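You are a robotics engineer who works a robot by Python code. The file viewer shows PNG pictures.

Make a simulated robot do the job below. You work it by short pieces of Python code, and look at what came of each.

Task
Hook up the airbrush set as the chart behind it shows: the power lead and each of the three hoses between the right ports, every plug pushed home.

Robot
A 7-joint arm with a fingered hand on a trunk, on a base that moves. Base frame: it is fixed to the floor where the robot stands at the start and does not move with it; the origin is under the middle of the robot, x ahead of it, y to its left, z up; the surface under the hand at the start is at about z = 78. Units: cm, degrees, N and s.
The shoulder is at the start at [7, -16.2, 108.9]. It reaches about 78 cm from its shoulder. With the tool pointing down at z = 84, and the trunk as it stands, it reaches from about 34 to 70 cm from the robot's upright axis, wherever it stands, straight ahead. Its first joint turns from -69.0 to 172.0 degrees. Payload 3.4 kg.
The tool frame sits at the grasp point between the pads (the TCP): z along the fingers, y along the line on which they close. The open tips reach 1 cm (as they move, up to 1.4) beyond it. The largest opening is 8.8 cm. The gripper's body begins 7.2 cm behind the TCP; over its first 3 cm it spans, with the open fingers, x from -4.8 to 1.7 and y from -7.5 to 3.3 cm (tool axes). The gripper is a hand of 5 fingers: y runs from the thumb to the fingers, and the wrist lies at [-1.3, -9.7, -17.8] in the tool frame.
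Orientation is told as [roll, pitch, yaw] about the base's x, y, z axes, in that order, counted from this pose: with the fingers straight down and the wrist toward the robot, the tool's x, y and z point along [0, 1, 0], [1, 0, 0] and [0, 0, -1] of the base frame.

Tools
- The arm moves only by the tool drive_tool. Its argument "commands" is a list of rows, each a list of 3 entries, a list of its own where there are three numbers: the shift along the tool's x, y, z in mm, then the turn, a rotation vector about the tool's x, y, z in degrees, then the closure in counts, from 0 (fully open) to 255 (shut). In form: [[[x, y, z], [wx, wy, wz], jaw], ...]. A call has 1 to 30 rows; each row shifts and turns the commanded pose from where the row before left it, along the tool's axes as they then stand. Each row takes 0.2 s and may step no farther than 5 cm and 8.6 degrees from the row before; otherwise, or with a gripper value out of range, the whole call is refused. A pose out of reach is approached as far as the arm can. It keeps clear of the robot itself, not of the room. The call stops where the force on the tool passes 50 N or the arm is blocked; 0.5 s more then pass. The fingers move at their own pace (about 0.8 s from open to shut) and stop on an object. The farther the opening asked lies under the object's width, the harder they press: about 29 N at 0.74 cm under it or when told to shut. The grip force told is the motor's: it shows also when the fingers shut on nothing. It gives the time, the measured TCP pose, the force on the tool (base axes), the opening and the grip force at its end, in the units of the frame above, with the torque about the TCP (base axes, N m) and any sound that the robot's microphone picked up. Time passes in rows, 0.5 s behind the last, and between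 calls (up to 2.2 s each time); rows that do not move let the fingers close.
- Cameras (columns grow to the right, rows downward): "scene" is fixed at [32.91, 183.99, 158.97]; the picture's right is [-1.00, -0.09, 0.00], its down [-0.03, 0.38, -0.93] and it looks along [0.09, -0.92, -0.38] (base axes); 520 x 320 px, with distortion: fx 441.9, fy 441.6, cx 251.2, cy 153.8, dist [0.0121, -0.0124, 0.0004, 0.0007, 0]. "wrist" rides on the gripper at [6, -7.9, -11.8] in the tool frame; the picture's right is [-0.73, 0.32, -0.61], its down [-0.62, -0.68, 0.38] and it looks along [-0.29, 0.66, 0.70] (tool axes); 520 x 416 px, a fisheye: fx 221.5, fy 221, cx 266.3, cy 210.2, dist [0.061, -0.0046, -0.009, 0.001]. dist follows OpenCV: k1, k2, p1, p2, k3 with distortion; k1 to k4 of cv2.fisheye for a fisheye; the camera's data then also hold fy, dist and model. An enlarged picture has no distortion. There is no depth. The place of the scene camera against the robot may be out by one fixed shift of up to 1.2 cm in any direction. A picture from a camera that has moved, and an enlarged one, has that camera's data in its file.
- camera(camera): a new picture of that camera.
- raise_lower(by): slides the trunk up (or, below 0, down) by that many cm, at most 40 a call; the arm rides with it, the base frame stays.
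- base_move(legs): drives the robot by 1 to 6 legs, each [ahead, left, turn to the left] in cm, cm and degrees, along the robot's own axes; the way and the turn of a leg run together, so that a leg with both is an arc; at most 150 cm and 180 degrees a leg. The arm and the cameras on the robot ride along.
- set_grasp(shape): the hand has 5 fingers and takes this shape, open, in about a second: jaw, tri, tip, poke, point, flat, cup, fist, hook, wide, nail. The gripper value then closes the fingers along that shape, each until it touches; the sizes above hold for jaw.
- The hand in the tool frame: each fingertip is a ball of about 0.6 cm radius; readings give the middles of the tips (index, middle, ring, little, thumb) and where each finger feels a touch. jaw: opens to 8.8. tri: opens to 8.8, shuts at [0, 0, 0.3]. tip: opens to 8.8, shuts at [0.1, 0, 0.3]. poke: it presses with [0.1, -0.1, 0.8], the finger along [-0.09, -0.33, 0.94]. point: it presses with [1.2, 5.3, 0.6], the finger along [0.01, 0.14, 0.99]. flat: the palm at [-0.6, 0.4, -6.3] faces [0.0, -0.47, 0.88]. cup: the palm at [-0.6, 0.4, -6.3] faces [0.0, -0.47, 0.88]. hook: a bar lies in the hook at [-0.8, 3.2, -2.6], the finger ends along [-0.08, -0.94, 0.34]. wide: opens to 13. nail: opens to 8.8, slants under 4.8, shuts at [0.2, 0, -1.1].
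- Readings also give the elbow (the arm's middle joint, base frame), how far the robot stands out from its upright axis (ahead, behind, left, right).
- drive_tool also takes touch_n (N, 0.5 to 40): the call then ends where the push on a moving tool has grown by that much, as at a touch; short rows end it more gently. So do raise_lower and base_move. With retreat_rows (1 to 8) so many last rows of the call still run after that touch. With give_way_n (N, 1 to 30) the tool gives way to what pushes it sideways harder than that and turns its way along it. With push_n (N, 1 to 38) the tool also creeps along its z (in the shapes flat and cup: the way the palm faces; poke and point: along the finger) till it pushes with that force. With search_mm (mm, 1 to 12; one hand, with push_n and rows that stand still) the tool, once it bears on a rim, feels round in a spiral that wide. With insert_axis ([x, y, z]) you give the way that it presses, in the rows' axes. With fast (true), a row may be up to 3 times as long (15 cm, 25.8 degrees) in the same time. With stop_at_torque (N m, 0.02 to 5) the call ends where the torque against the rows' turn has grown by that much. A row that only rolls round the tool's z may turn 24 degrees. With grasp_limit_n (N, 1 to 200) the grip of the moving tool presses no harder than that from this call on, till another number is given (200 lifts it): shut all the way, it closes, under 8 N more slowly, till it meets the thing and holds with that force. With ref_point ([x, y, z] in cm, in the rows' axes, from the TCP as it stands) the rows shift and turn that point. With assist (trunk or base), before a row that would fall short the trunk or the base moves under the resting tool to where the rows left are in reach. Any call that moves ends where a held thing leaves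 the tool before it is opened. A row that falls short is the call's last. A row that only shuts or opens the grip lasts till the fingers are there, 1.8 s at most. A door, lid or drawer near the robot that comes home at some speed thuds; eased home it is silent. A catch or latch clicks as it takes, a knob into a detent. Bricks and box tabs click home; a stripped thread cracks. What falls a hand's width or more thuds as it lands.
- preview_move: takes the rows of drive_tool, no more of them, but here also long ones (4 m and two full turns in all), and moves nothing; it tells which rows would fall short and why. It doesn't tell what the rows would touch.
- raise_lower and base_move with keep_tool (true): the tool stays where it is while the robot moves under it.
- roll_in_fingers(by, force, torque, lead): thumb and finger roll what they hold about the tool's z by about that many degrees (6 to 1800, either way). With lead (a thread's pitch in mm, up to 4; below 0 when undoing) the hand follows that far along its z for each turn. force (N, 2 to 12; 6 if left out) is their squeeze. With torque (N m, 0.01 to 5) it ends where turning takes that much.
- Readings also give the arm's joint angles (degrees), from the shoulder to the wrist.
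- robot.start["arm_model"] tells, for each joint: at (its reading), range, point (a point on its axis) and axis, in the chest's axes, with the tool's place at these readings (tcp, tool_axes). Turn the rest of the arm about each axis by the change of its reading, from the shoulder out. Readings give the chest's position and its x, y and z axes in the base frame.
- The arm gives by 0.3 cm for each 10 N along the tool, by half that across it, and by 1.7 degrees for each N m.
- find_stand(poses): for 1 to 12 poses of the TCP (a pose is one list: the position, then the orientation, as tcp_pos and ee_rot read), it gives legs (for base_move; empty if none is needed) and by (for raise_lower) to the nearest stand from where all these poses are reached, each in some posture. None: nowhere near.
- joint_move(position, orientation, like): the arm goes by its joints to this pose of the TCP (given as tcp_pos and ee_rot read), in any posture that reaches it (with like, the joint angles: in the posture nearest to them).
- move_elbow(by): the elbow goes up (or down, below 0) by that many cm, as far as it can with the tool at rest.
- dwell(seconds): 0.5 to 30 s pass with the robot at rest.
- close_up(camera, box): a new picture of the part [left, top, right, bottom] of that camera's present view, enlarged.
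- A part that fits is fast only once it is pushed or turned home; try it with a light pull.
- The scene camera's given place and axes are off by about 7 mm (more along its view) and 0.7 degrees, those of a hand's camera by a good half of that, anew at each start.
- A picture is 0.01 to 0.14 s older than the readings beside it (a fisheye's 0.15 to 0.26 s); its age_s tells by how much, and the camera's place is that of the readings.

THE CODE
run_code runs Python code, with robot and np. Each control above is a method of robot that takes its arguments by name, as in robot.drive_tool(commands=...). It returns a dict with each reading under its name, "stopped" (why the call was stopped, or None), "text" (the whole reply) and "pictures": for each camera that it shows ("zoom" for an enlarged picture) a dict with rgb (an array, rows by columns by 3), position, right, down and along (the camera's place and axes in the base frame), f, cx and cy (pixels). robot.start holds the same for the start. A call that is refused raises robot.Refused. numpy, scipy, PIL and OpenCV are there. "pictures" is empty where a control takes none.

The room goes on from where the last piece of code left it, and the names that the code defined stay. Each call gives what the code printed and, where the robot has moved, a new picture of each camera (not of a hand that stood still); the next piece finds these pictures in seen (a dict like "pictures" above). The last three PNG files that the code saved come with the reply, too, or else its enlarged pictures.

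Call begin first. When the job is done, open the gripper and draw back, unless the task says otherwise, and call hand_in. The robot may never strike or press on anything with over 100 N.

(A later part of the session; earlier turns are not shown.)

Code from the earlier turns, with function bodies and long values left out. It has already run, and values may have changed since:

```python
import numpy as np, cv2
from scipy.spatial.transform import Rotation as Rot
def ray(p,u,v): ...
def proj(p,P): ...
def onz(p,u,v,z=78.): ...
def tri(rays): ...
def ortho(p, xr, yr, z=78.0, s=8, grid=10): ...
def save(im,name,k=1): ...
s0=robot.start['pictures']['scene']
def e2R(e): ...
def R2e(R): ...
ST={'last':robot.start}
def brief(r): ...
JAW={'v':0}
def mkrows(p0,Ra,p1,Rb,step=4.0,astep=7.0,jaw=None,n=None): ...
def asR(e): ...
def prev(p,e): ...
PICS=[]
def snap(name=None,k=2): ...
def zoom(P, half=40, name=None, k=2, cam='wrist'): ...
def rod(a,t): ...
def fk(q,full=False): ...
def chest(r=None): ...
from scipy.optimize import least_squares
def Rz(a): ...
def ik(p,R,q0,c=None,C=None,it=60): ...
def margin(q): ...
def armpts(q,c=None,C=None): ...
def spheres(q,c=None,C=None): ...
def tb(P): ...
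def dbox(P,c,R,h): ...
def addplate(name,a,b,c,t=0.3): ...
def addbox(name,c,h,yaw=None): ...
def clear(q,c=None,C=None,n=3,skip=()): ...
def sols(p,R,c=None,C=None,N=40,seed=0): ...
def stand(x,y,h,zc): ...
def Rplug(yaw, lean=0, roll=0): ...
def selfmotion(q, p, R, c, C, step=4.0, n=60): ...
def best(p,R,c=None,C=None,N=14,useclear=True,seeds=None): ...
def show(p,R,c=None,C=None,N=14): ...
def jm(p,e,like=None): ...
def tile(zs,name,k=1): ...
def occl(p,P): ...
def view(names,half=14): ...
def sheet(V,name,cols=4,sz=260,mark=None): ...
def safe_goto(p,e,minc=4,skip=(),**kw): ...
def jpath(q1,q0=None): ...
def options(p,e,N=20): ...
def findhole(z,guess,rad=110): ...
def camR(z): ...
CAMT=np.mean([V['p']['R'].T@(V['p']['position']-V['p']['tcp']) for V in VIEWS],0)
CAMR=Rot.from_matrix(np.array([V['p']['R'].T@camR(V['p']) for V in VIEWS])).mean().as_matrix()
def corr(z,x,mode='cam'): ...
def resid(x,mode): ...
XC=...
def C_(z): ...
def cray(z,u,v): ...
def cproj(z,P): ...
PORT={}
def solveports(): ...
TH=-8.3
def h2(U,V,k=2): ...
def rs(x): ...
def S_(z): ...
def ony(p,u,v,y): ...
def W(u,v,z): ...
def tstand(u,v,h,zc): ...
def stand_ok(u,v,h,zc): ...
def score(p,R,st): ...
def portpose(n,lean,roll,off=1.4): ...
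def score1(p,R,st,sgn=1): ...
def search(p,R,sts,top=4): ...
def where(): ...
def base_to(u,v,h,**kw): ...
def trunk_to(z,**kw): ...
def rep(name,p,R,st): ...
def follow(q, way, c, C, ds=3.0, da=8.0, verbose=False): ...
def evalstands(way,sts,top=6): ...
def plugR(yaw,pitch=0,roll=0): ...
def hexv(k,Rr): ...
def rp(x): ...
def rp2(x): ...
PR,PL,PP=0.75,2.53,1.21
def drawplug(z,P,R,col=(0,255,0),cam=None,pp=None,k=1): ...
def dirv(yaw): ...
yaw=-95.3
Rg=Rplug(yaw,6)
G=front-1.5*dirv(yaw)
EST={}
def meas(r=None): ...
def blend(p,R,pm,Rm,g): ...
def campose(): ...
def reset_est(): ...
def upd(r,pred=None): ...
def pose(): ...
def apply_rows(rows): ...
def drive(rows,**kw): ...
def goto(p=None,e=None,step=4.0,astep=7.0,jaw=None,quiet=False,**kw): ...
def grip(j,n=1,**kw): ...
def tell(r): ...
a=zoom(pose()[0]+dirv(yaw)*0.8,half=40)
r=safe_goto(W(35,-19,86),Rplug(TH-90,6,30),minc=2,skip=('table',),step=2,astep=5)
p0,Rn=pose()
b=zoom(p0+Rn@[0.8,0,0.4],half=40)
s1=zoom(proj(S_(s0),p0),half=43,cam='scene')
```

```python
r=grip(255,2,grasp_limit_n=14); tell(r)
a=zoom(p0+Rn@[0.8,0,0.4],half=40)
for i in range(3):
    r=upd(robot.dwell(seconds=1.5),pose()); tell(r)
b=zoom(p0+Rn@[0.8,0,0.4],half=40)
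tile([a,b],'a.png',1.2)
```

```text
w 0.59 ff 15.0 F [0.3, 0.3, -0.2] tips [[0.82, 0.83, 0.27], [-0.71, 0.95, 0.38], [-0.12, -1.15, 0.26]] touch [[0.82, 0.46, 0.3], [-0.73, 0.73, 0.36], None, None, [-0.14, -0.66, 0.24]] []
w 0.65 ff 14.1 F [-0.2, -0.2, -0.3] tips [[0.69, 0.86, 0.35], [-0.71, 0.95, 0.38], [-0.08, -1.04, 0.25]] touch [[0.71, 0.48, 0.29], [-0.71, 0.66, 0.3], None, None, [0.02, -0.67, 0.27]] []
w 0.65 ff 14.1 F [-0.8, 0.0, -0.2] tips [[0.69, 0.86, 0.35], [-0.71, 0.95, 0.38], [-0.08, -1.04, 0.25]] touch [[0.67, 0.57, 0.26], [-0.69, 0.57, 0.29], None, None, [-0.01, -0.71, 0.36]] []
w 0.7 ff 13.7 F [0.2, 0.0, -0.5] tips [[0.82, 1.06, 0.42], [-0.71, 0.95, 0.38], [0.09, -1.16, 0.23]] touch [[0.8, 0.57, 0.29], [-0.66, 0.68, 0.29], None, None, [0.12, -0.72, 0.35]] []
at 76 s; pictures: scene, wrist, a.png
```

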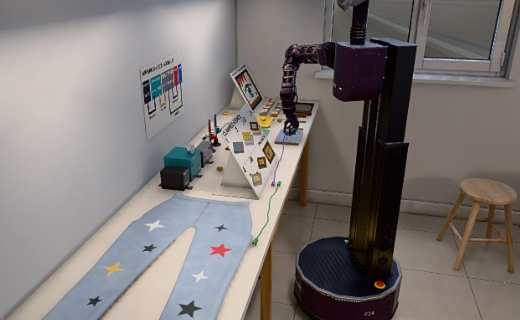

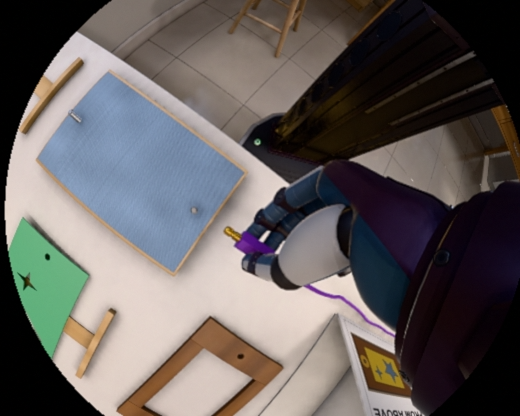

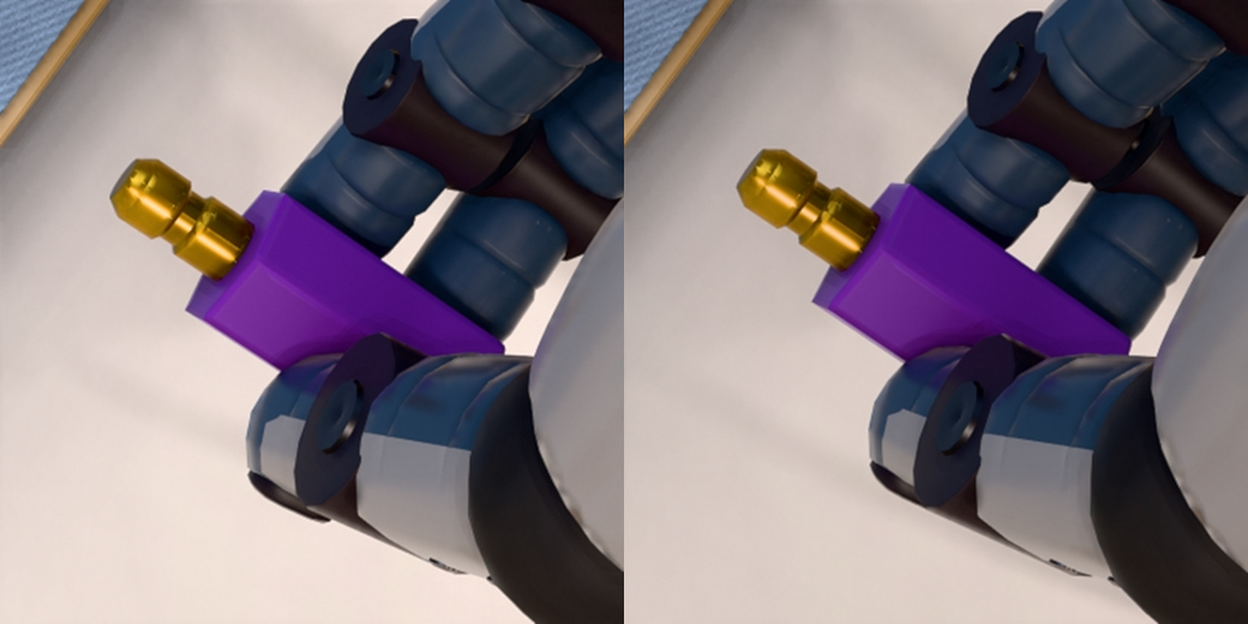

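```python
trunk_to(141)
z=pose()[0][2]
r=safe_goto(W(34.5,-30,z-1),Rplug(TH-60,6,30),step=1.5,astep=4)
if r: tell(r)
p=snap('a.png'); s1=zoom((275,140),half=70,cam='scene',name='b.png')
```

```text
t 78.8 stop None pos [31.91, -23.96, 101.68] rot [5.9, 30.1, 171.6] F [0.7, 0.4, -0.7] T [0.0, 0.0, 0.01] w 0.7 ff 13.9
   q [71.7, 76.0, -121.4, 132.0, -122.7, 63.8, 93.9] elb [28.35, -41.86, 136.54] base [-0.41, -2.92, 17.1] chest [-0.28, -3.28, 141.26]
t 80.9 stop None pos [29.98, -34.34, 100.68] rot [5.9, 30.0, -158.1] F [-0.1, 0.0, 0.0] T [0.0, 0.04, -0.01] w 0.69 ff 14.3
   q [67.4, 96.2, -123.9, 127.1, -128.8, 55.0, 44.3] elb [18.67, -46.25, 140.21] base [-0.41, -2.92, 17.1] chest [-0.32, -3.33, 141.26]
w 0.69 ff 14.3 F [-0.1, 0.0, 0.0] tips [[0.98, 0.84, 0.31], [-0.71, 0.95, 0.38], [0.04, -1.09, 0.28]] touch [[0.79, 0.44, 0.24], [-0.84, 0.65, 0.32], None, None, [0.05, -0.71, 0.31]] []
at 81 s; pictures: scene, wrist, a.png, b.png
```

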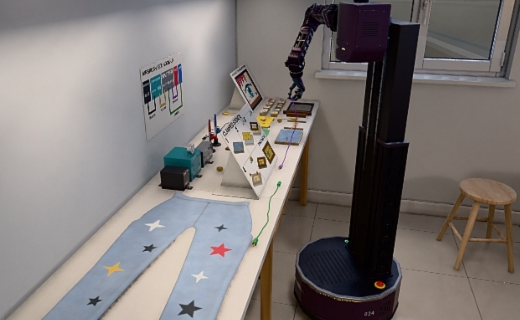

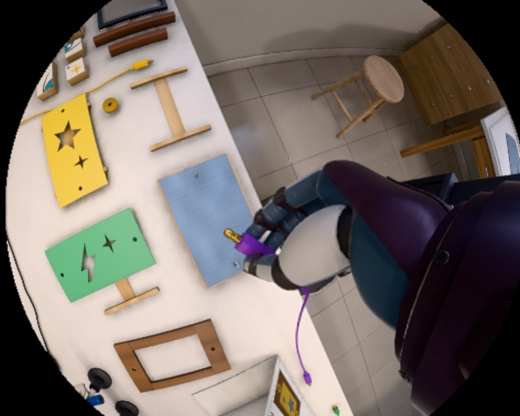

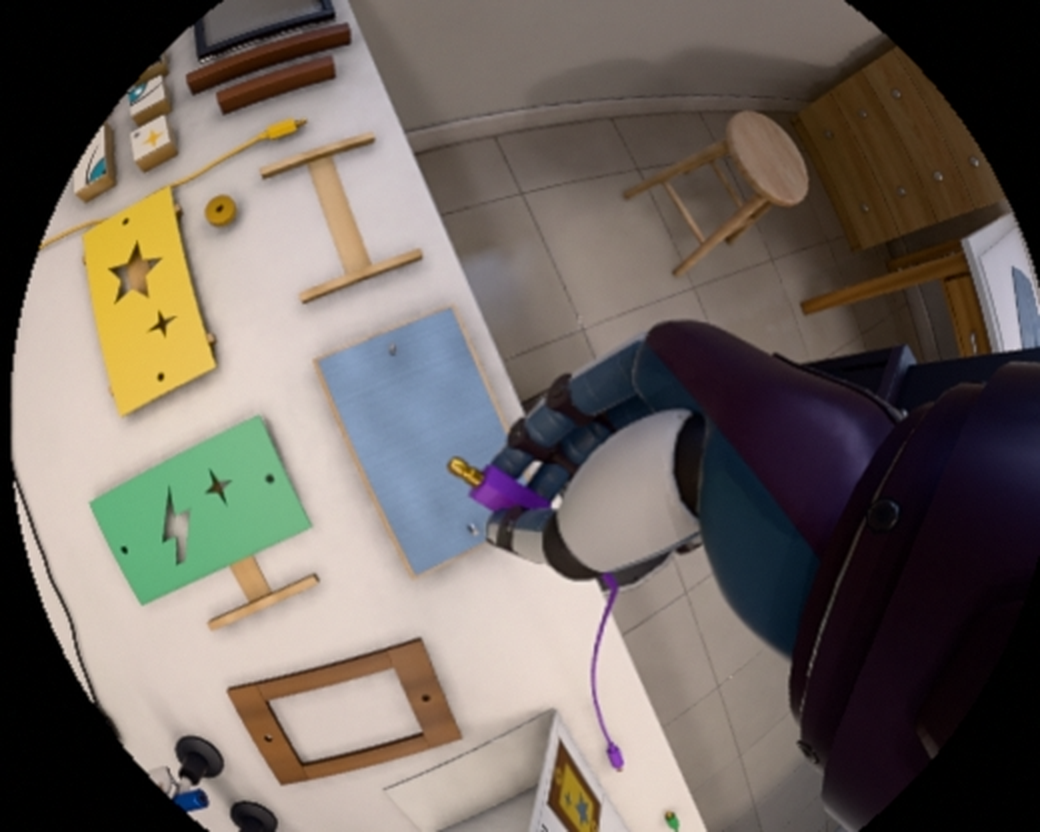

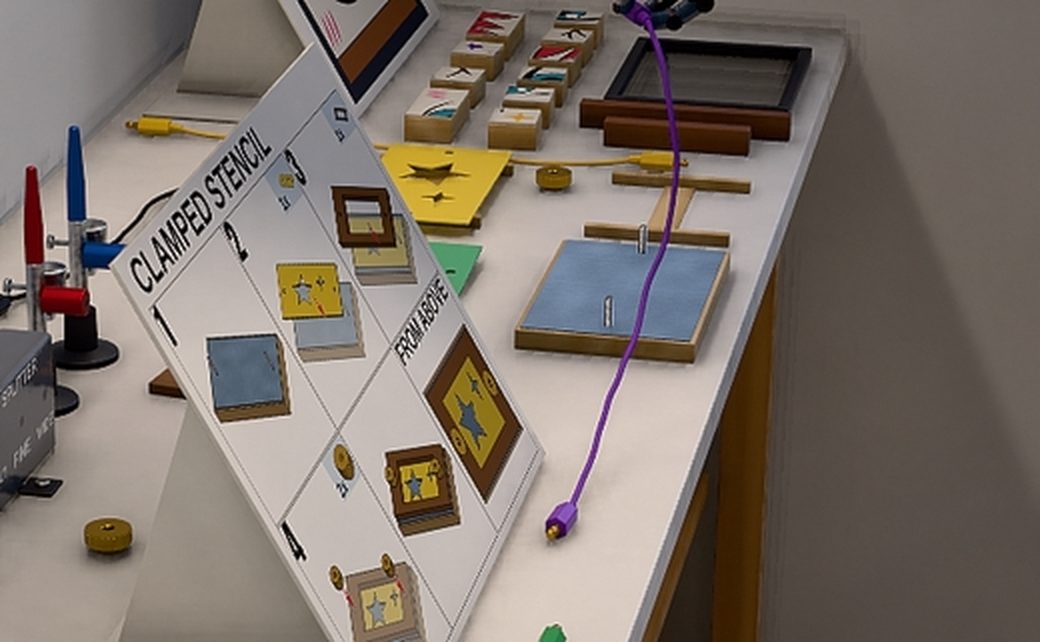

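```python
p=PICS[-2]; print(tb(onz(C_(p),616/2,757/2,78.65)))
r=safe_goto(W(39,-46,100.5),Rplug(TH-30,6,30),step=1.5,astep=4)
if r: tell(r)
p=snap(); save(ortho(C_(p),(20,80),(-55,15),z=78.6,s=12),'a.png')
```

```text
[33.21309873  6.53291236 78.65      ]
t 84.6 stop None pos [32.07, -51.24, 100.58] rot [6.2, 30.0, -128.4] F [-0.9, 0.5, 0.7] T [0.0, 0.02, 0.01] w 0.79 ff 14.2
   q [57.9, 104.2, -117.2, 95.5, -100.8, 33.5, -31.2] elb [15.51, -46.92, 142.96] base [-0.41, -2.92, 17.1] chest [-0.21, -3.28, 141.35]
w 0.79 ff 14.2 F [-0.9, 0.5, 0.7] tips [[0.77, 0.94, 0.25], [-0.75, 0.98, 0.24], [-0.01, -1.08, 0.26]] touch [[0.81, 0.58, 0.27], [-0.76, 0.63, 0.3], None, None, [0.06, -0.78, 0.24]] []
at 85 s; pictures: scene, wrist, a.png
```

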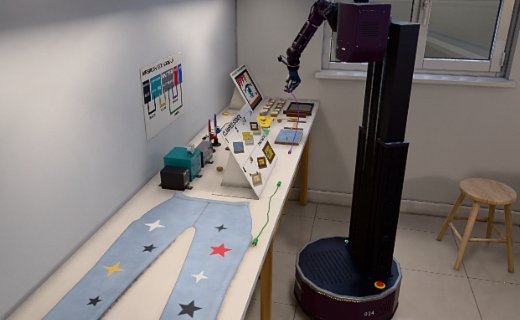

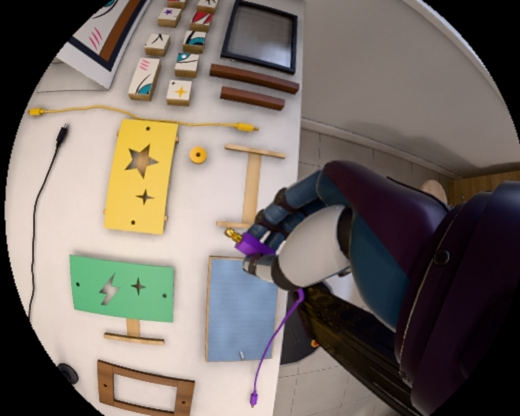

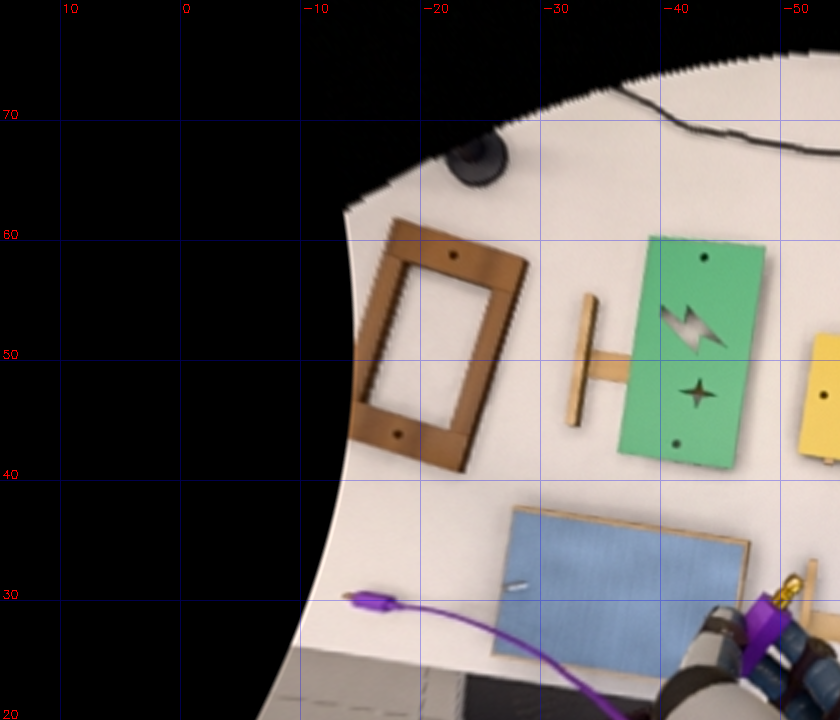

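```python
trunk_to(144.5)
r=safe_goto(W(53,-33,105),Rplug(TH-10,6,30),step=1.5,astep=4)
if r: r=safe_goto(W(60,-18,106),Rplug(TH,6,30),step=1.5,astep=4)
if r: tell(r)
p=snap(); s1=zoom((262,135),half=70,cam='scene',name='b.png')
```

```text
t 85.6 stop None pos [31.98, -51.1, 103.65] rot [6.2, 30.0, -128.4] F [0.8, 0.0, 0.8] T [0.01, 0.02, 0.03] w 0.79 ff 14.1
   q [58.6, 104.6, -117.4, 95.7, -100.8, 33.9, -31.5] elb [15.25, -46.93, 145.72] base [-0.41, -2.92, 17.1] chest [-0.29, -3.4, 144.2]
t 88.9 stop None pos [47.85, -40.2, 105.16] rot [5.9, 30.3, -108.4] F [0.2, 0.7, 0.0] T [0.0, -0.02, -0.01] w 0.75 ff 14.0
   q [64.3, 84.8, -103.0, 88.3, -102.2, 52.7, -40.4] elb [24.62, -43.87, 141.74] base [-0.41, -2.92, 17.1] chest [-0.23, -3.39, 144.49]
t 92.6 stop None pos [56.82, -26.36, 106.29] rot [6.0, 30.0, -98.4] F [1.6, -0.6, -0.3] T [0.0, 0.03, -0.01] w 0.77 ff 13.7
   q [72.6, 63.6, -102.2, 80.7, -103.3, 63.4, -37.8] elb [33.5, -37.28, 139.1] base [-0.41, -2.92, 17.1] chest [-0.2, -3.28, 144.5]
w 0.77 ff 13.7 F [1.6, -0.6, -0.3] tips [[0.77, 0.94, 0.25], [-0.75, 0.98, 0.24], [0.0, -1.13, 0.21]] touch [[0.83, 0.66, 0.27], [-0.79, 0.72, 0.3], None, None, [0.06, -0.65, 0.18]] []
at 93 s; pictures: scene, wrist, b.png
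```

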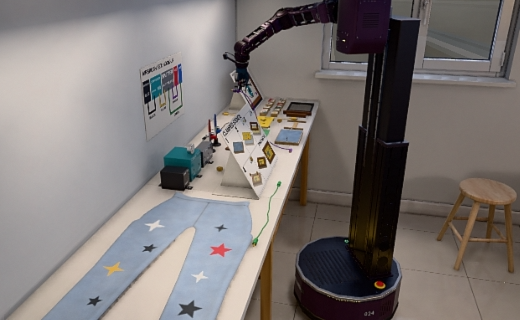

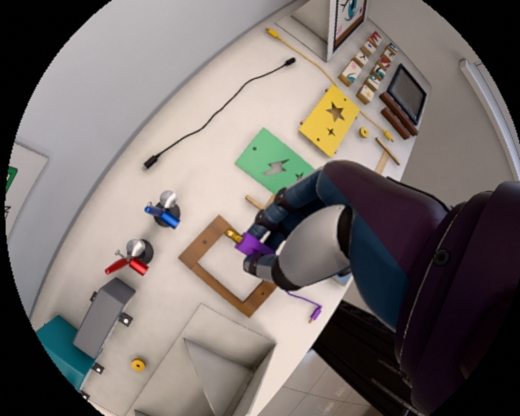

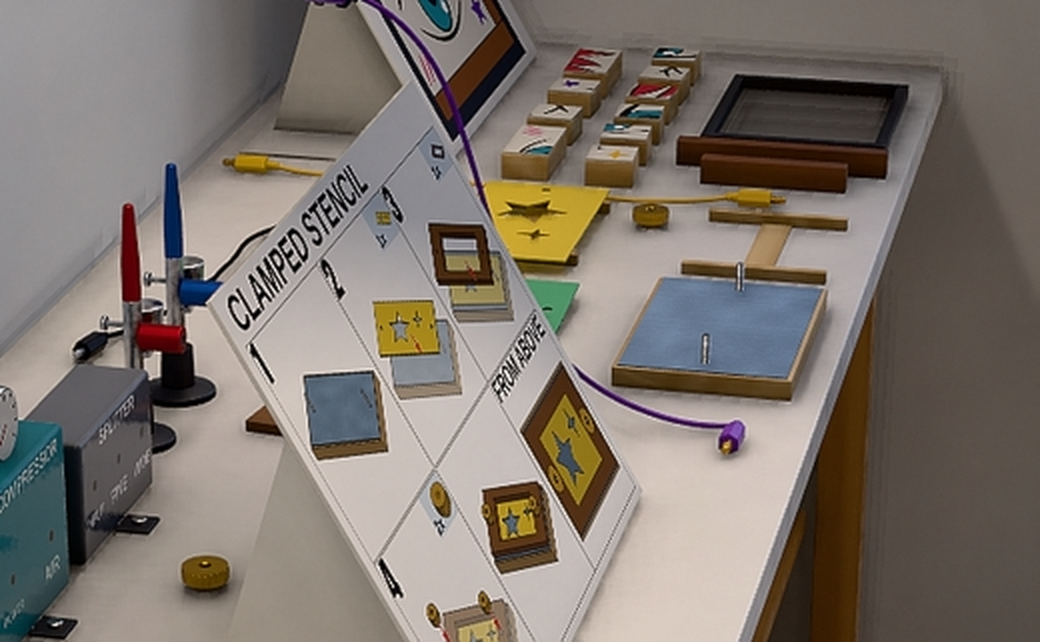

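```python
def look2(P=None,half=36,name='a.png'):
    p0,Rn=pose(); P=p0+Rn@[1.2,0,0.3] if P is None else P
    a=zoom(tuple(cproj(robot.camera(camera='wrist')['pictures']['wrist'],P)),half=half)
    b=zoom(tuple(proj(S_(s0),P)),half=43,cam='scene')
    u,v=proj(S_(b),P); u0=int(np.clip(u-65,0,390)); v0=int(np.clip(v-65,0,b['rgb'].shape[0]-130))
    c=dict(b); c['rgb']=cv2.resize(b['rgb'][v0:v0+130,u0:u0+130],None,fx=4,fy=4,interpolation=cv2.INTER_CUBIC)
    c['f']=b['f']*4; c['cx']=(b['cx']-u0+0.5)*4-0.5; c['cy']=(b['cy']-v0+0.5)*4-0.5
    if name: save(np.hstack([a['rgb'],c['rgb']]),name)
    return a,c
a,c=look2()
save(a['rgb'],'b.png',2)
```

```text
at 93 s; pictures: a.png, b.png
```

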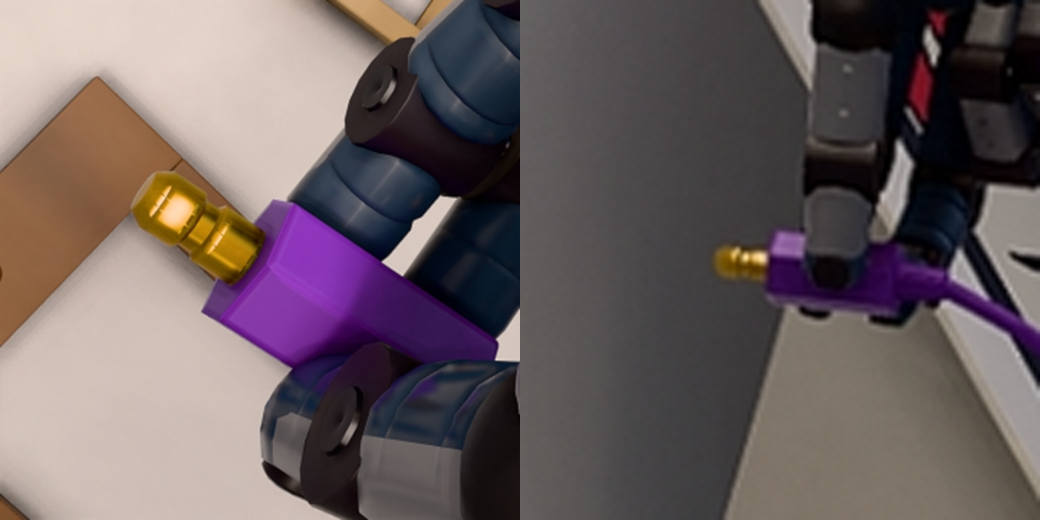

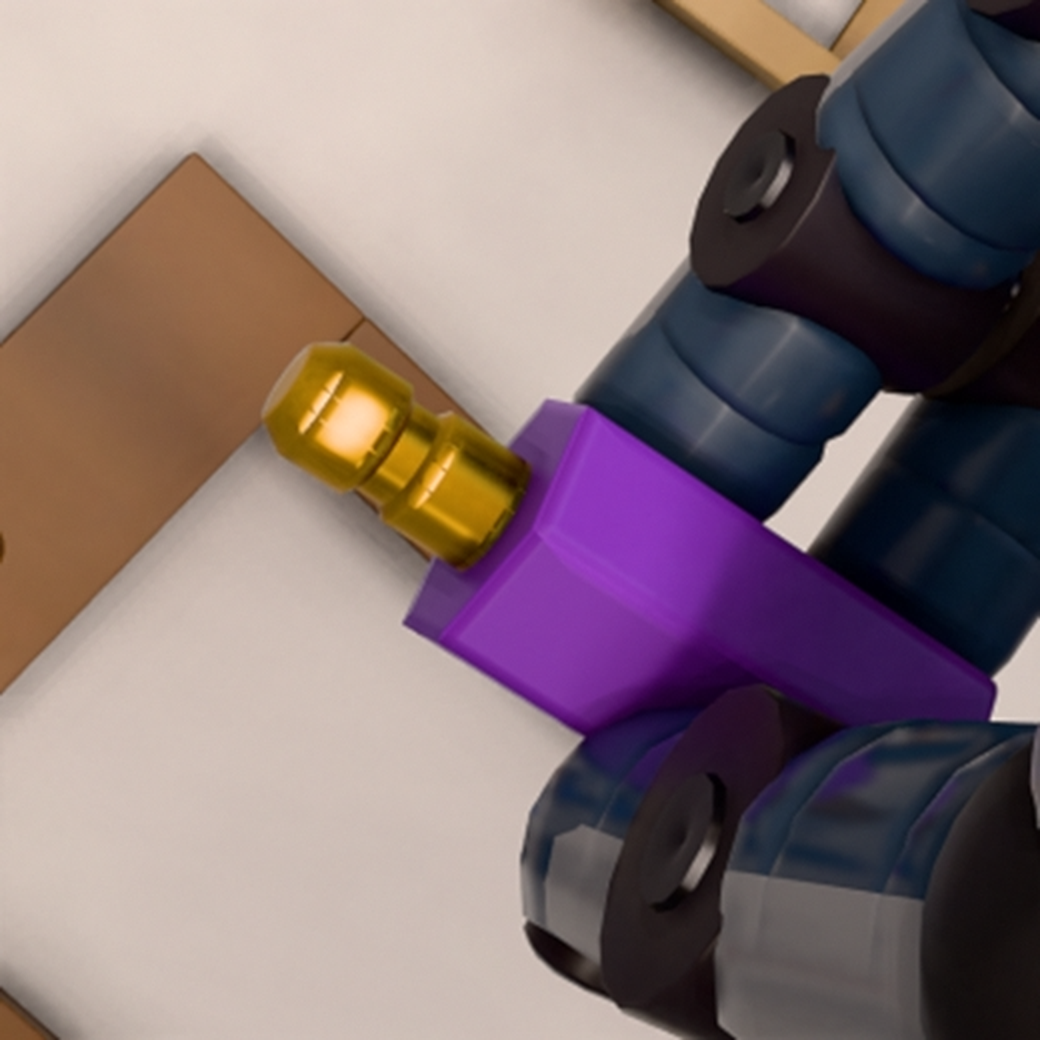

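```python
def toolcam(z):
    y=dict(z); R=CAMR@Rot.from_rotvec(np.radians(XC[3:6])).as_matrix()
    y.update(position=CAMT+CAMR@XC[:3],right=R[:,0],down=R[:,1],along=R[:,2]); return y
print(toolcam(a)['position'])
def inhand(z,pts,tip,k=2,lean=6,pp=None,name='a.png'):
    pp=pp or PP; cam=toolcam(z); B=Rplug(0,lean).T     # nominal plug axes in the tool frame
    def un(x): return x[:3],B@plugR(x[3],x[4],x[5])
    def res(x):
        P,R=un(x); out=[proj(cam,P+R@(hexv(kk,PR-0.015)-[(PL-0.02)*rear,0,0]))-h2(*uv,k) for kk,rear,uv in pts]
        if tip: out.append(proj(cam,P+R@[pp,0,0])-h2(*tip,k))
        mid=P-R[:,0]*P[0]/R[0,0]
        return np.r_[np.concatenate(out)/1.5,(mid[1]+0.05)/0.12,(mid[2]-0.35)/0.15,x[3]/8,x[4]/6]
    s=least_squares(res,[1.5,0,0.5,0,0,0]); P,R=un(s.x)
    sd=np.sqrt(np.diag(np.linalg.inv(s.jac.T@s.jac)))
    print('front',np.round(P,2),'yaw,pitch,roll',np.round(s.x[3:],1),'sd',np.round(sd,2),'res',np.round(s.fun,1))
    if name: save(drawplug(z,P,R,cam=cam,pp=pp,k=2),name)
    return P,R
IH=inhand(a,[(3,0,(548,401)),(2,0,(589,407)),(1,0,(539,533)),(0,0,(443,640)),(5,0,(404,622)),(2,1,(996,685))],(285,381))
p0,Rn=pose(); save(drawplug(c,p0+Rn@IH[0],Rn@IH[1],cam=S_(c),k=2),'b.png')
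```

```text
[  5.70176426  -8.09154288 -11.75294405]
front [ 1.44 -0.35  0.39] yaw,pitch,roll [2.8 2.7 2.2] sd [0.02 0.04 0.06 0.44 0.65 0.79] res [-0.1 -0.1  0.3  0.6 -0.5 -0.6 -0.5  0.6  0.4  0.3 -0.5 -0.7  0.9 -0.4
 -1.9 -0.3  0.3  0.4]
at 93 s; pictures: a.png, b.png
```

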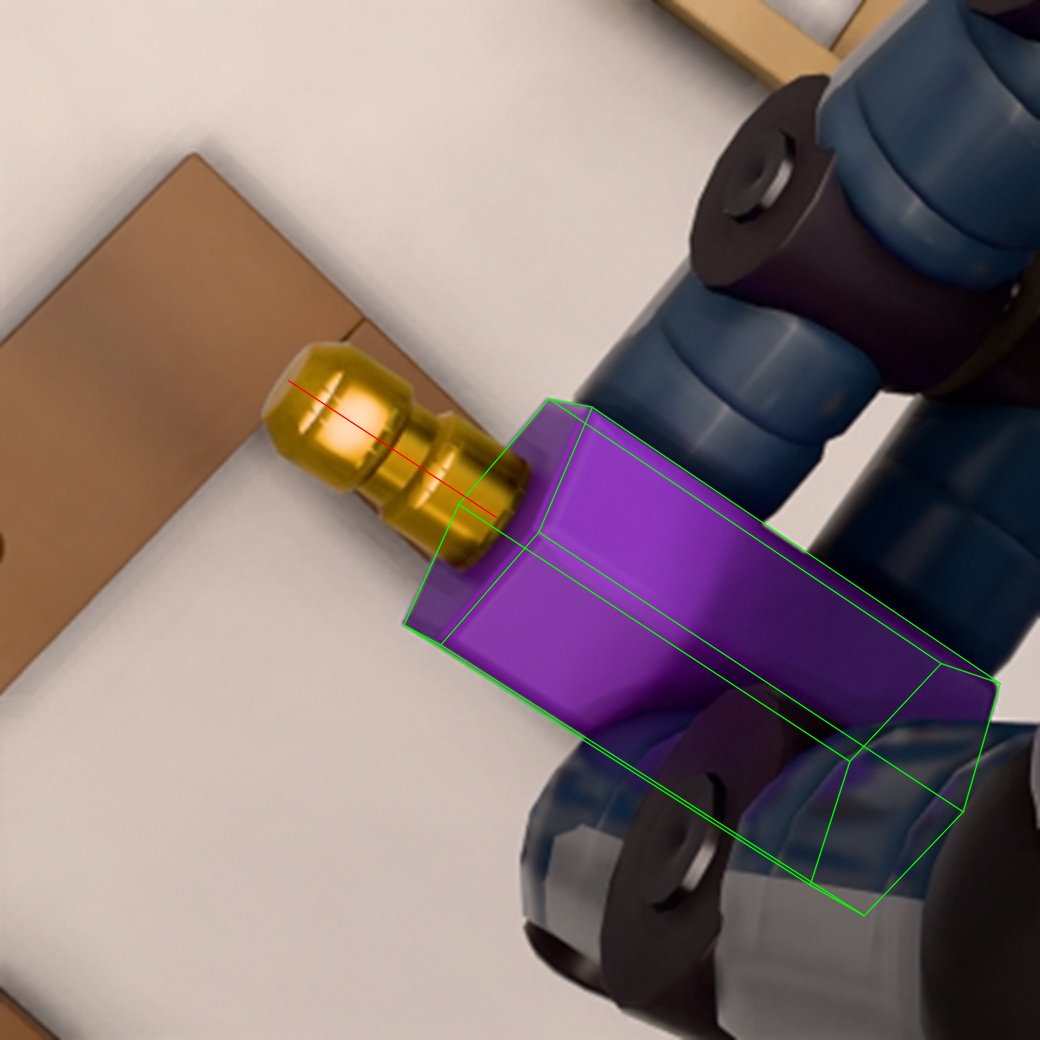

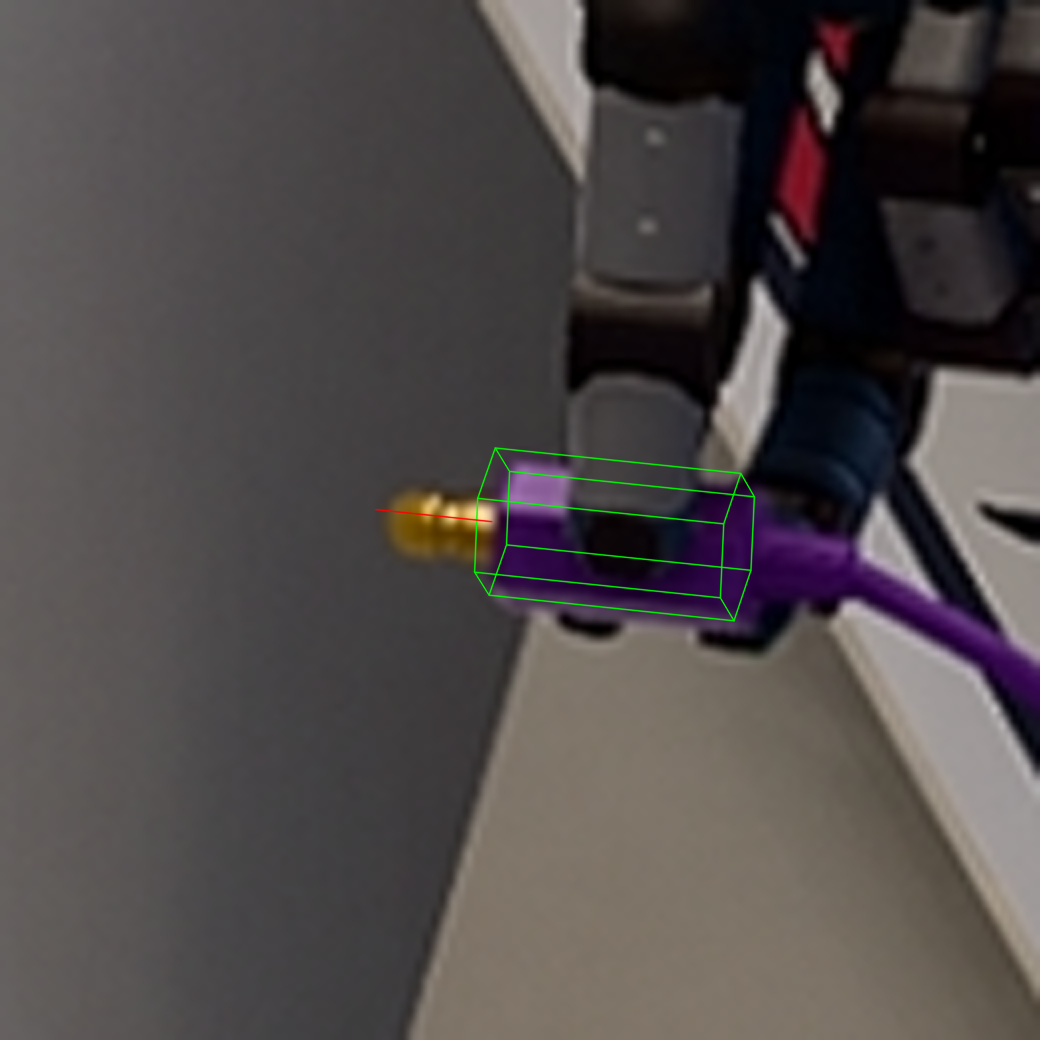

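```python
NRM=W(1,0,0); LEFT=W(0,1,0); UP=np.array([0,0,1.])
def handfor(tip,roll,IH,pp=None,lean=6):
    R=Rplug(TH,lean,roll); a=R@IH[1][:,0]; ax=np.cross(a,NRM)
    R=Rot.from_rotvec(ax/np.linalg.norm(ax)*np.arcsin(np.linalg.norm(ax))).as_matrix()@R
    return tip-R@(IH[0]+IH[1][:,0]*(pp or PP)),R
def tipnow(IH,pp=None):
    p,R=pose(); return p+R@(IH[0]+IH[1][:,0]*(pp or PP))
def cl(): print(clear(ST['last']['joint angles'],n=4,skip=('table',)))
trunk_to(128); cl()
Ph,Rh=handfor(PORT['red']-1.5*NRM,28,IH)
print(tb(Ph))
r=safe_goto(Ph+[0,0,2]-4*LEFT,Rh,minc=1.5,step=1.5,astep=4); cl()
if r: r=safe_goto(Ph,Rh,minc=1.5,step=1.0,astep=4); cl()
a,c=look2(PORT['red']-1.0*NRM,half=44)
print(tb(tipnow(IH)-PORT['red']))
```

```text
t 95.2 stop None pos [56.84, -26.39, 89.85] rot [6.0, 30.0, -98.4] F [-0.4, -0.6, 0.7] T [0.02, 0.01, 0.0] w 0.77 ff 13.8
   q [74.2, 63.6, -104.2, 81.0, -102.7, 63.1, -37.6] elb [33.22, -36.76, 122.97] base [-0.41, -2.92, 17.1] chest [-0.23, -3.19, 127.96]
[(8.9, 'thumb', 'blue'), (9.2, 'cam', 'blue'), (10.2, 'fing', 'blue'), (10.2, 'palm', 'blue')]
[62.74919157 -5.92195697 85.79892807]
t 97.2 stop None pos [60.79, -18.73, 87.75] rot [1.8, 28.1, -101.4] F [-1.7, 0.1, 0.9] T [0.02, 0.01, 0.0] w 0.76 ff 14.0
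   q [72.6, 45.7, -102.4, 62.8, -97.6, 68.1, -38.8] elb [38.19, -29.14, 119.99] base [-0.41, -2.92, 17.1] chest [-0.19, -3.15, 127.96]
[(5.4, 'palm', 'blue'), (6.1, 'cam', 'red'), (6.2, 'fing', 'blue'), (6.2, 'thumb', 'red')]
t 98.8 stop None pos [61.42, -14.79, 85.76] rot [1.9, 28.1, -101.5] F [-0.1, 0.3, -0.7] T [0.01, 0.0, 0.0] w 0.73 ff 14.0
   q [70.3, 38.3, -102.0, 56.0, -97.6, 67.2, -37.7] elb [39.22, -25.29, 118.44] base [-0.41, -2.92, 17.1] chest [-0.17, -3.05, 127.85]
[(3.7, 'cam', 'red'), (3.7, 'fore', 'sign'), (4.8, 'wrist', 'sign'), (5.2, 'flange', 'red')]
[-1.48343989  0.0127808  -0.00431219]
at 99 s; pictures: scene, wrist, a.png
```

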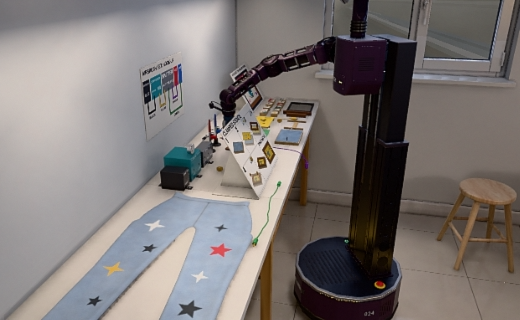

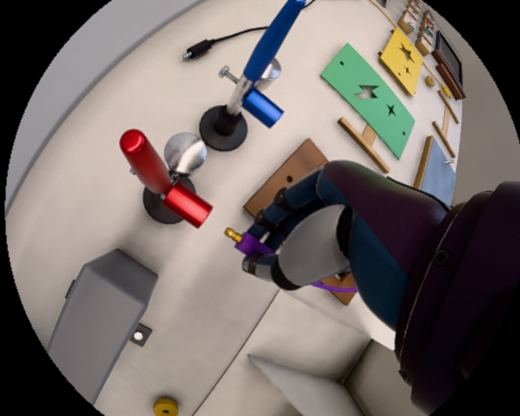

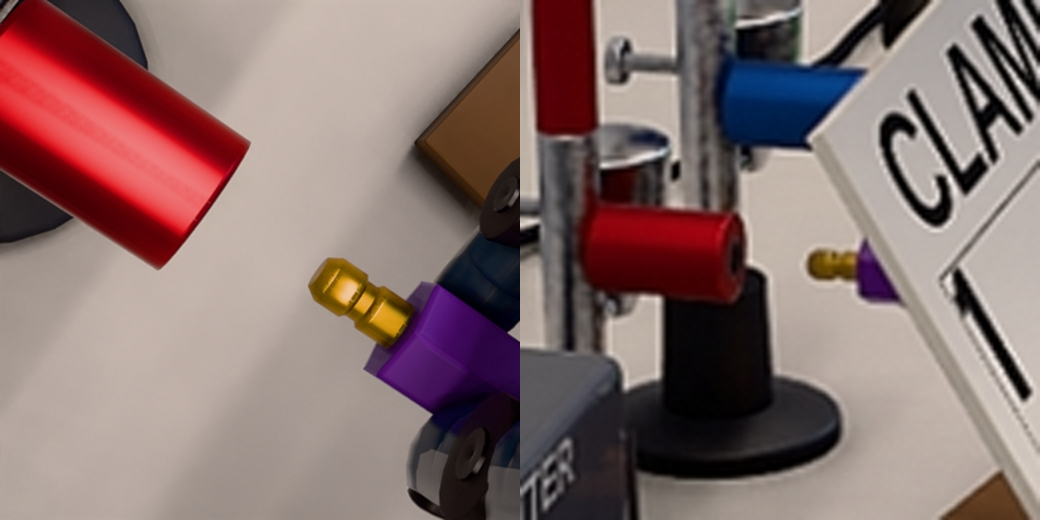

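```python
s1=zoom((290,155),half=43,cam='scene',name='b.png')
print(tb(tri([cray(a,206,205),ray(S_(c),734-520,261)])[0]),tri([cray(a,206,205),ray(S_(c),734-520,261)])[1])
print(tb(tri([cray(a,318,272),ray(S_(c),808-520,263)])[0]),tri([cray(a,318,272),ray(S_(c),808-520,263)])[1])
```

```text
[66.90966692 -5.58380381 85.65080312] [0.027793189724623333, 0.027793189724634005]
[65.39892553 -5.64716226 85.69100934] [0.02230817777397054, 0.022308177773950874]
at 100 s; pictures: b.png
```

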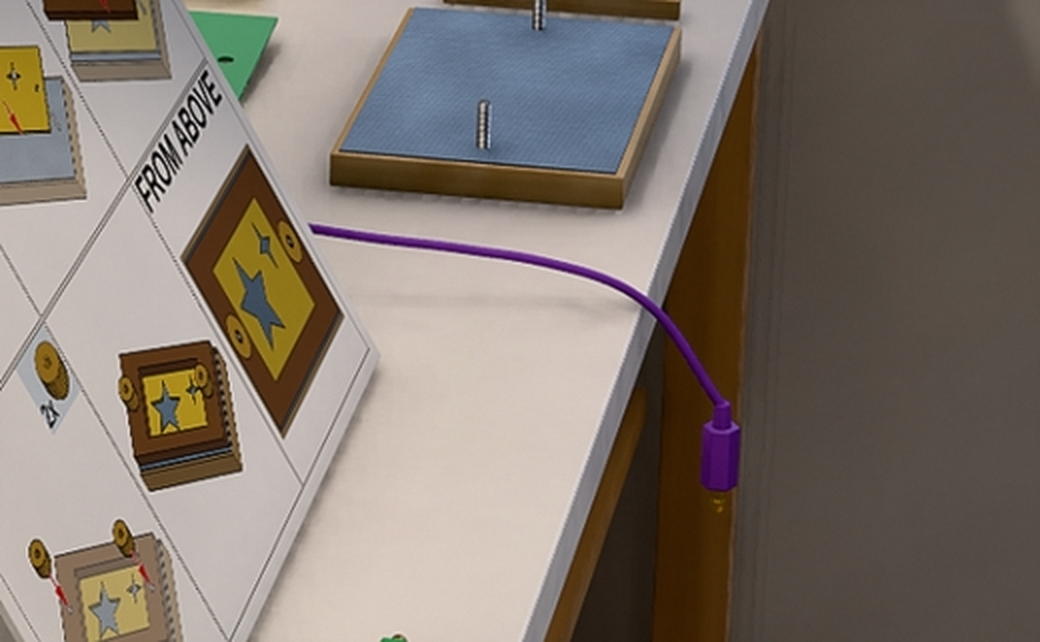

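```python
def F(r): return np.round(tb(r['contact_force']),1)
def snd(r): return [l for l in r['text'].split('\n') if any(w in l.lower() for w in ('sound','click','heard','thud','snap'))]
def shift(du=0,dv=0,dz=0,step=0.15,still=0,**kw):
    p,R=pose(); rows=mkrows(p,R,p+W(du,dv,dz),R,step=step)+[[[0,0,0],[0,0,0],JAW['v']]]*still
    r=drive(rows,**kw); print('stop:',r['stopped'],'| tcp',np.round(tb(pose()[0]),2),'F',F(r),'w',r['grip_width'],'ff',r['finger_force'],snd(r)); return r
r=shift(1.1,0.06,-0.04,step=0.3,touch_n=4)
r=shift(0.9,0,0,step=0.1,touch_n=4,still=3)
a,c=look2(PORT['red']-0.5*NRM,half=36); print(tb(tipnow(IH)-PORT['red']))
```

```text
stop: None | tcp [63.83 -5.85 85.76] F [ 0.1  0.3 -0.4] w 0.69 ff 14.0 []
stop: None | tcp [64.71 -5.9  85.75] F [-3.3  0.8 -0.5] w 0.69 ff 14.0 []
[ 0.46209273  0.02808846 -0.04755171]
at 104 s; pictures: scene, wrist, a.png
```

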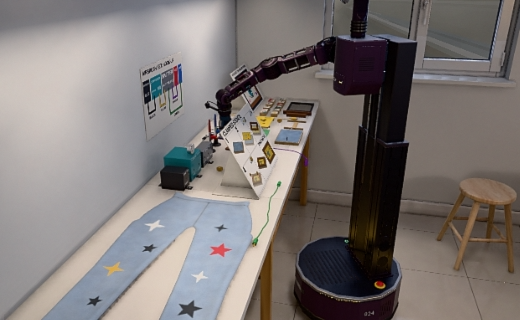

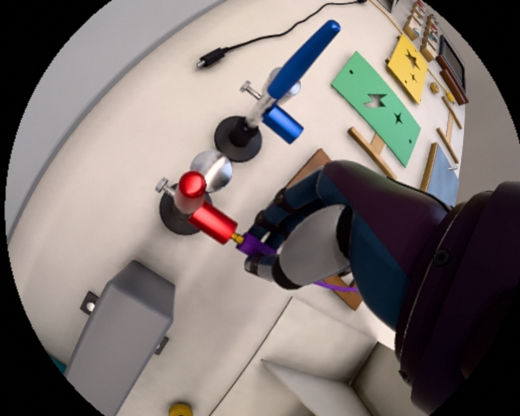

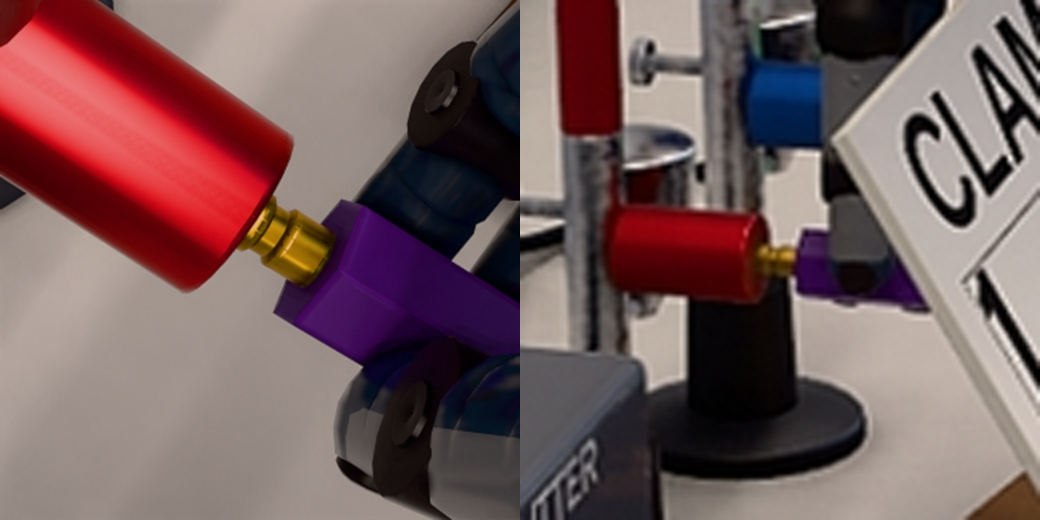

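```python
r=grip(255,1,grasp_limit_n=20)
for i in range(4):
    r=shift(0.25,0,0,step=0.125,still=3)
    if F(r)[0]<-13: break
a,c=look2(PORT['red']-0.5*NRM,half=36); print(tb(tipnow(IH)-PORT['red'])); tell(r)
```

```text
stop: None | tcp [64.91 -5.92 85.71] F [-3.2 -0.9  0.3] w 0.5 ff 19.5 []
stop: None | tcp [65.1  -5.91 85.69] F [-4.   0.7  1.4] w 0.52 ff 19.4 []
stop: None | tcp [65.31 -5.86 85.72] F [-7.5  1.2  1.1] w 0.62 ff 20.3 []
stop: None | tcp [65.45 -5.89 85.71] F [-11.1  -0.2   1. ] w 0.52 ff 20.8 []
[ 1.19701511  0.03769822 -0.09639868]
w 0.52 ff 20.8 F [-11.0, 1.4, 1.0] tips [[0.75, 0.79, 0.39], [-0.49, 0.89, 0.23], [0.05, -0.96, 0.26]] touch [[0.67, 0.64, 0.32], [-0.58, 0.72, 0.15], None, None, [0.02, -0.77, 0.17]] []
at 110 s; pictures: scene, wrist, a.png
```

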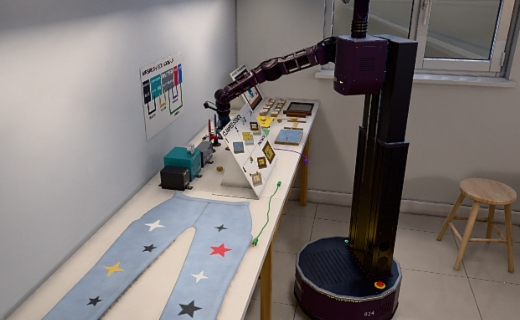

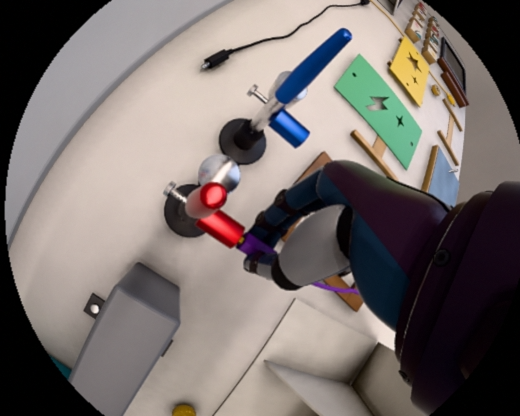

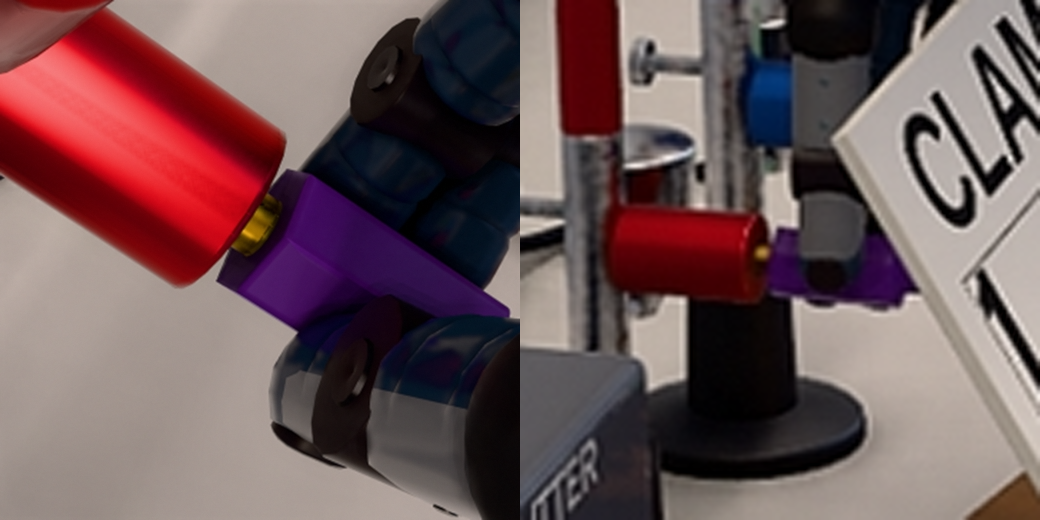

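```python
r=grip(255,1,grasp_limit_n=26)
for i in range(4):
    r=shift(0.15,0,0,step=0.15,still=3)
    if F(r)[0]<-19 or snd(r): break
a,c=look2(PORT['red']-0.5*NRM,half=36); print(tb(tipnow(IH)-PORT['red'])); tell(r)
```

```text
stop: None | tcp [65.58 -5.84 85.72] F [-6.1  1.6  2.8] w 0.64 ff 26.2 []
stop: None | tcp [65.71 -5.84 85.7 ] F [-8.7  0.6  0.4] w 0.53 ff 25.8 ['heard: snap']
[ 1.45741661  0.091119   -0.10621104]
w 0.53 ff 25.8 F [-8.5, 1.8, 0.4] tips [[0.84, 0.87, 0.43], [-0.92, 0.96, 0.21], [-0.02, -1.03, 0.23]] touch [[0.75, 0.66, 0.34], [-0.88, 0.59, 0.17], None, None, [0.05, -0.66, 0.22]] ['heard: snap']
at 114 s; pictures: scene, wrist, a.png
```

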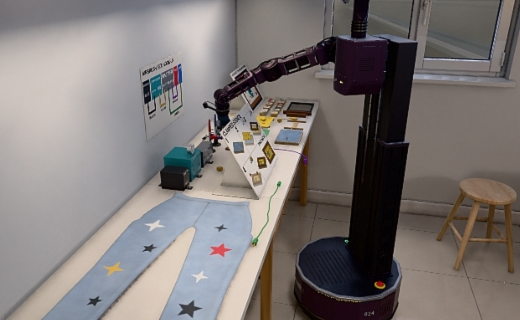

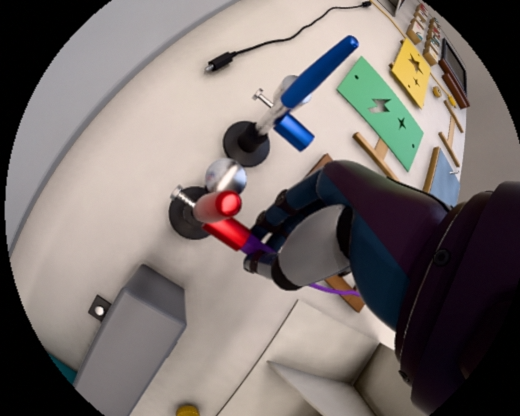

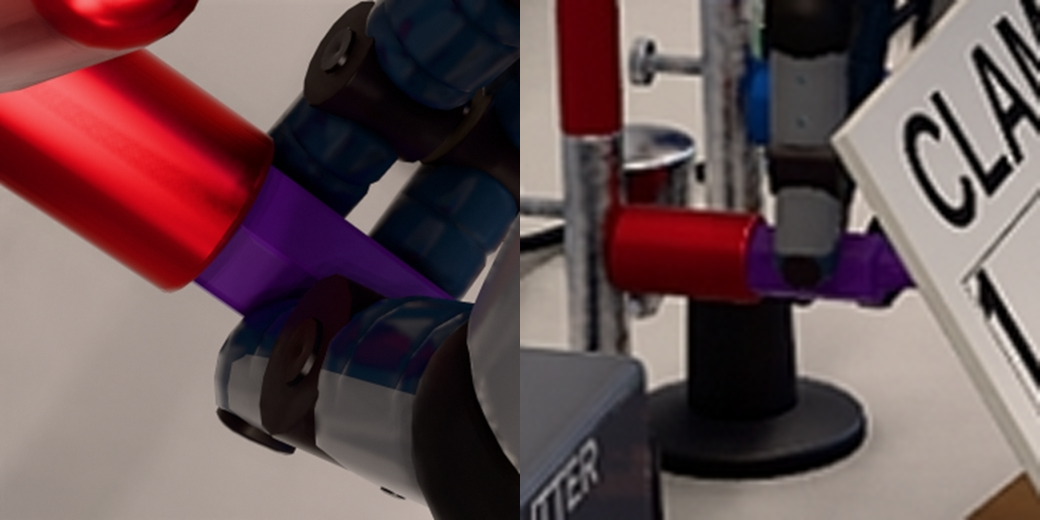

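```python
r=grip(255,1,grasp_limit_n=16)
for i in range(6):
    r=shift(-0.12,0,0,step=0.12,still=3)
    if F(r)[0]>2.2: break
a,c=look2(PORT['red']-0.5*NRM,half=36,name='a.png')
r=shift(0.15,0,0,still=2)
r=grip(180,2); tell(r)
a,c=look2(PORT['red']-0.5*NRM,half=36,name='b.png')
```

```text
stop: None | tcp [65.6  -5.85 85.68] F [-5.2 -0.6 -1.1] w 0.61 ff 16.8 []
stop: None | tcp [65.52 -5.85 85.67] F [-2.2 -0.5 -0.2] w 0.61 ff 16.1 []
stop: None | tcp [65.46 -5.84 85.68] F [-1.5 -0.5 -0.7] w 0.62 ff 16.0 []
stop: None | tcp [65.4  -5.82 85.69] F [ 1.1 -0.4  1.1] w 0.62 ff 15.8 []
stop: None | tcp [65.34 -5.83 85.69] F [ 4.4 -0.4  0.5] w 0.62 ff 16.0 []
stop: None | tcp [65.5  -5.85 85.69] F [2.  1.3 0.5] w 0.63 ff 16.1 []
w 2.67 ff 0.1 F [0.7, 0.9, -1.1] tips [[0.65, 1.95, 0.31], [-0.71, 1.87, 0.29], [-0.03, -1.83, 0.24]] touch None []
at 121 s; pictures: scene, wrist, a.png, b.png
```

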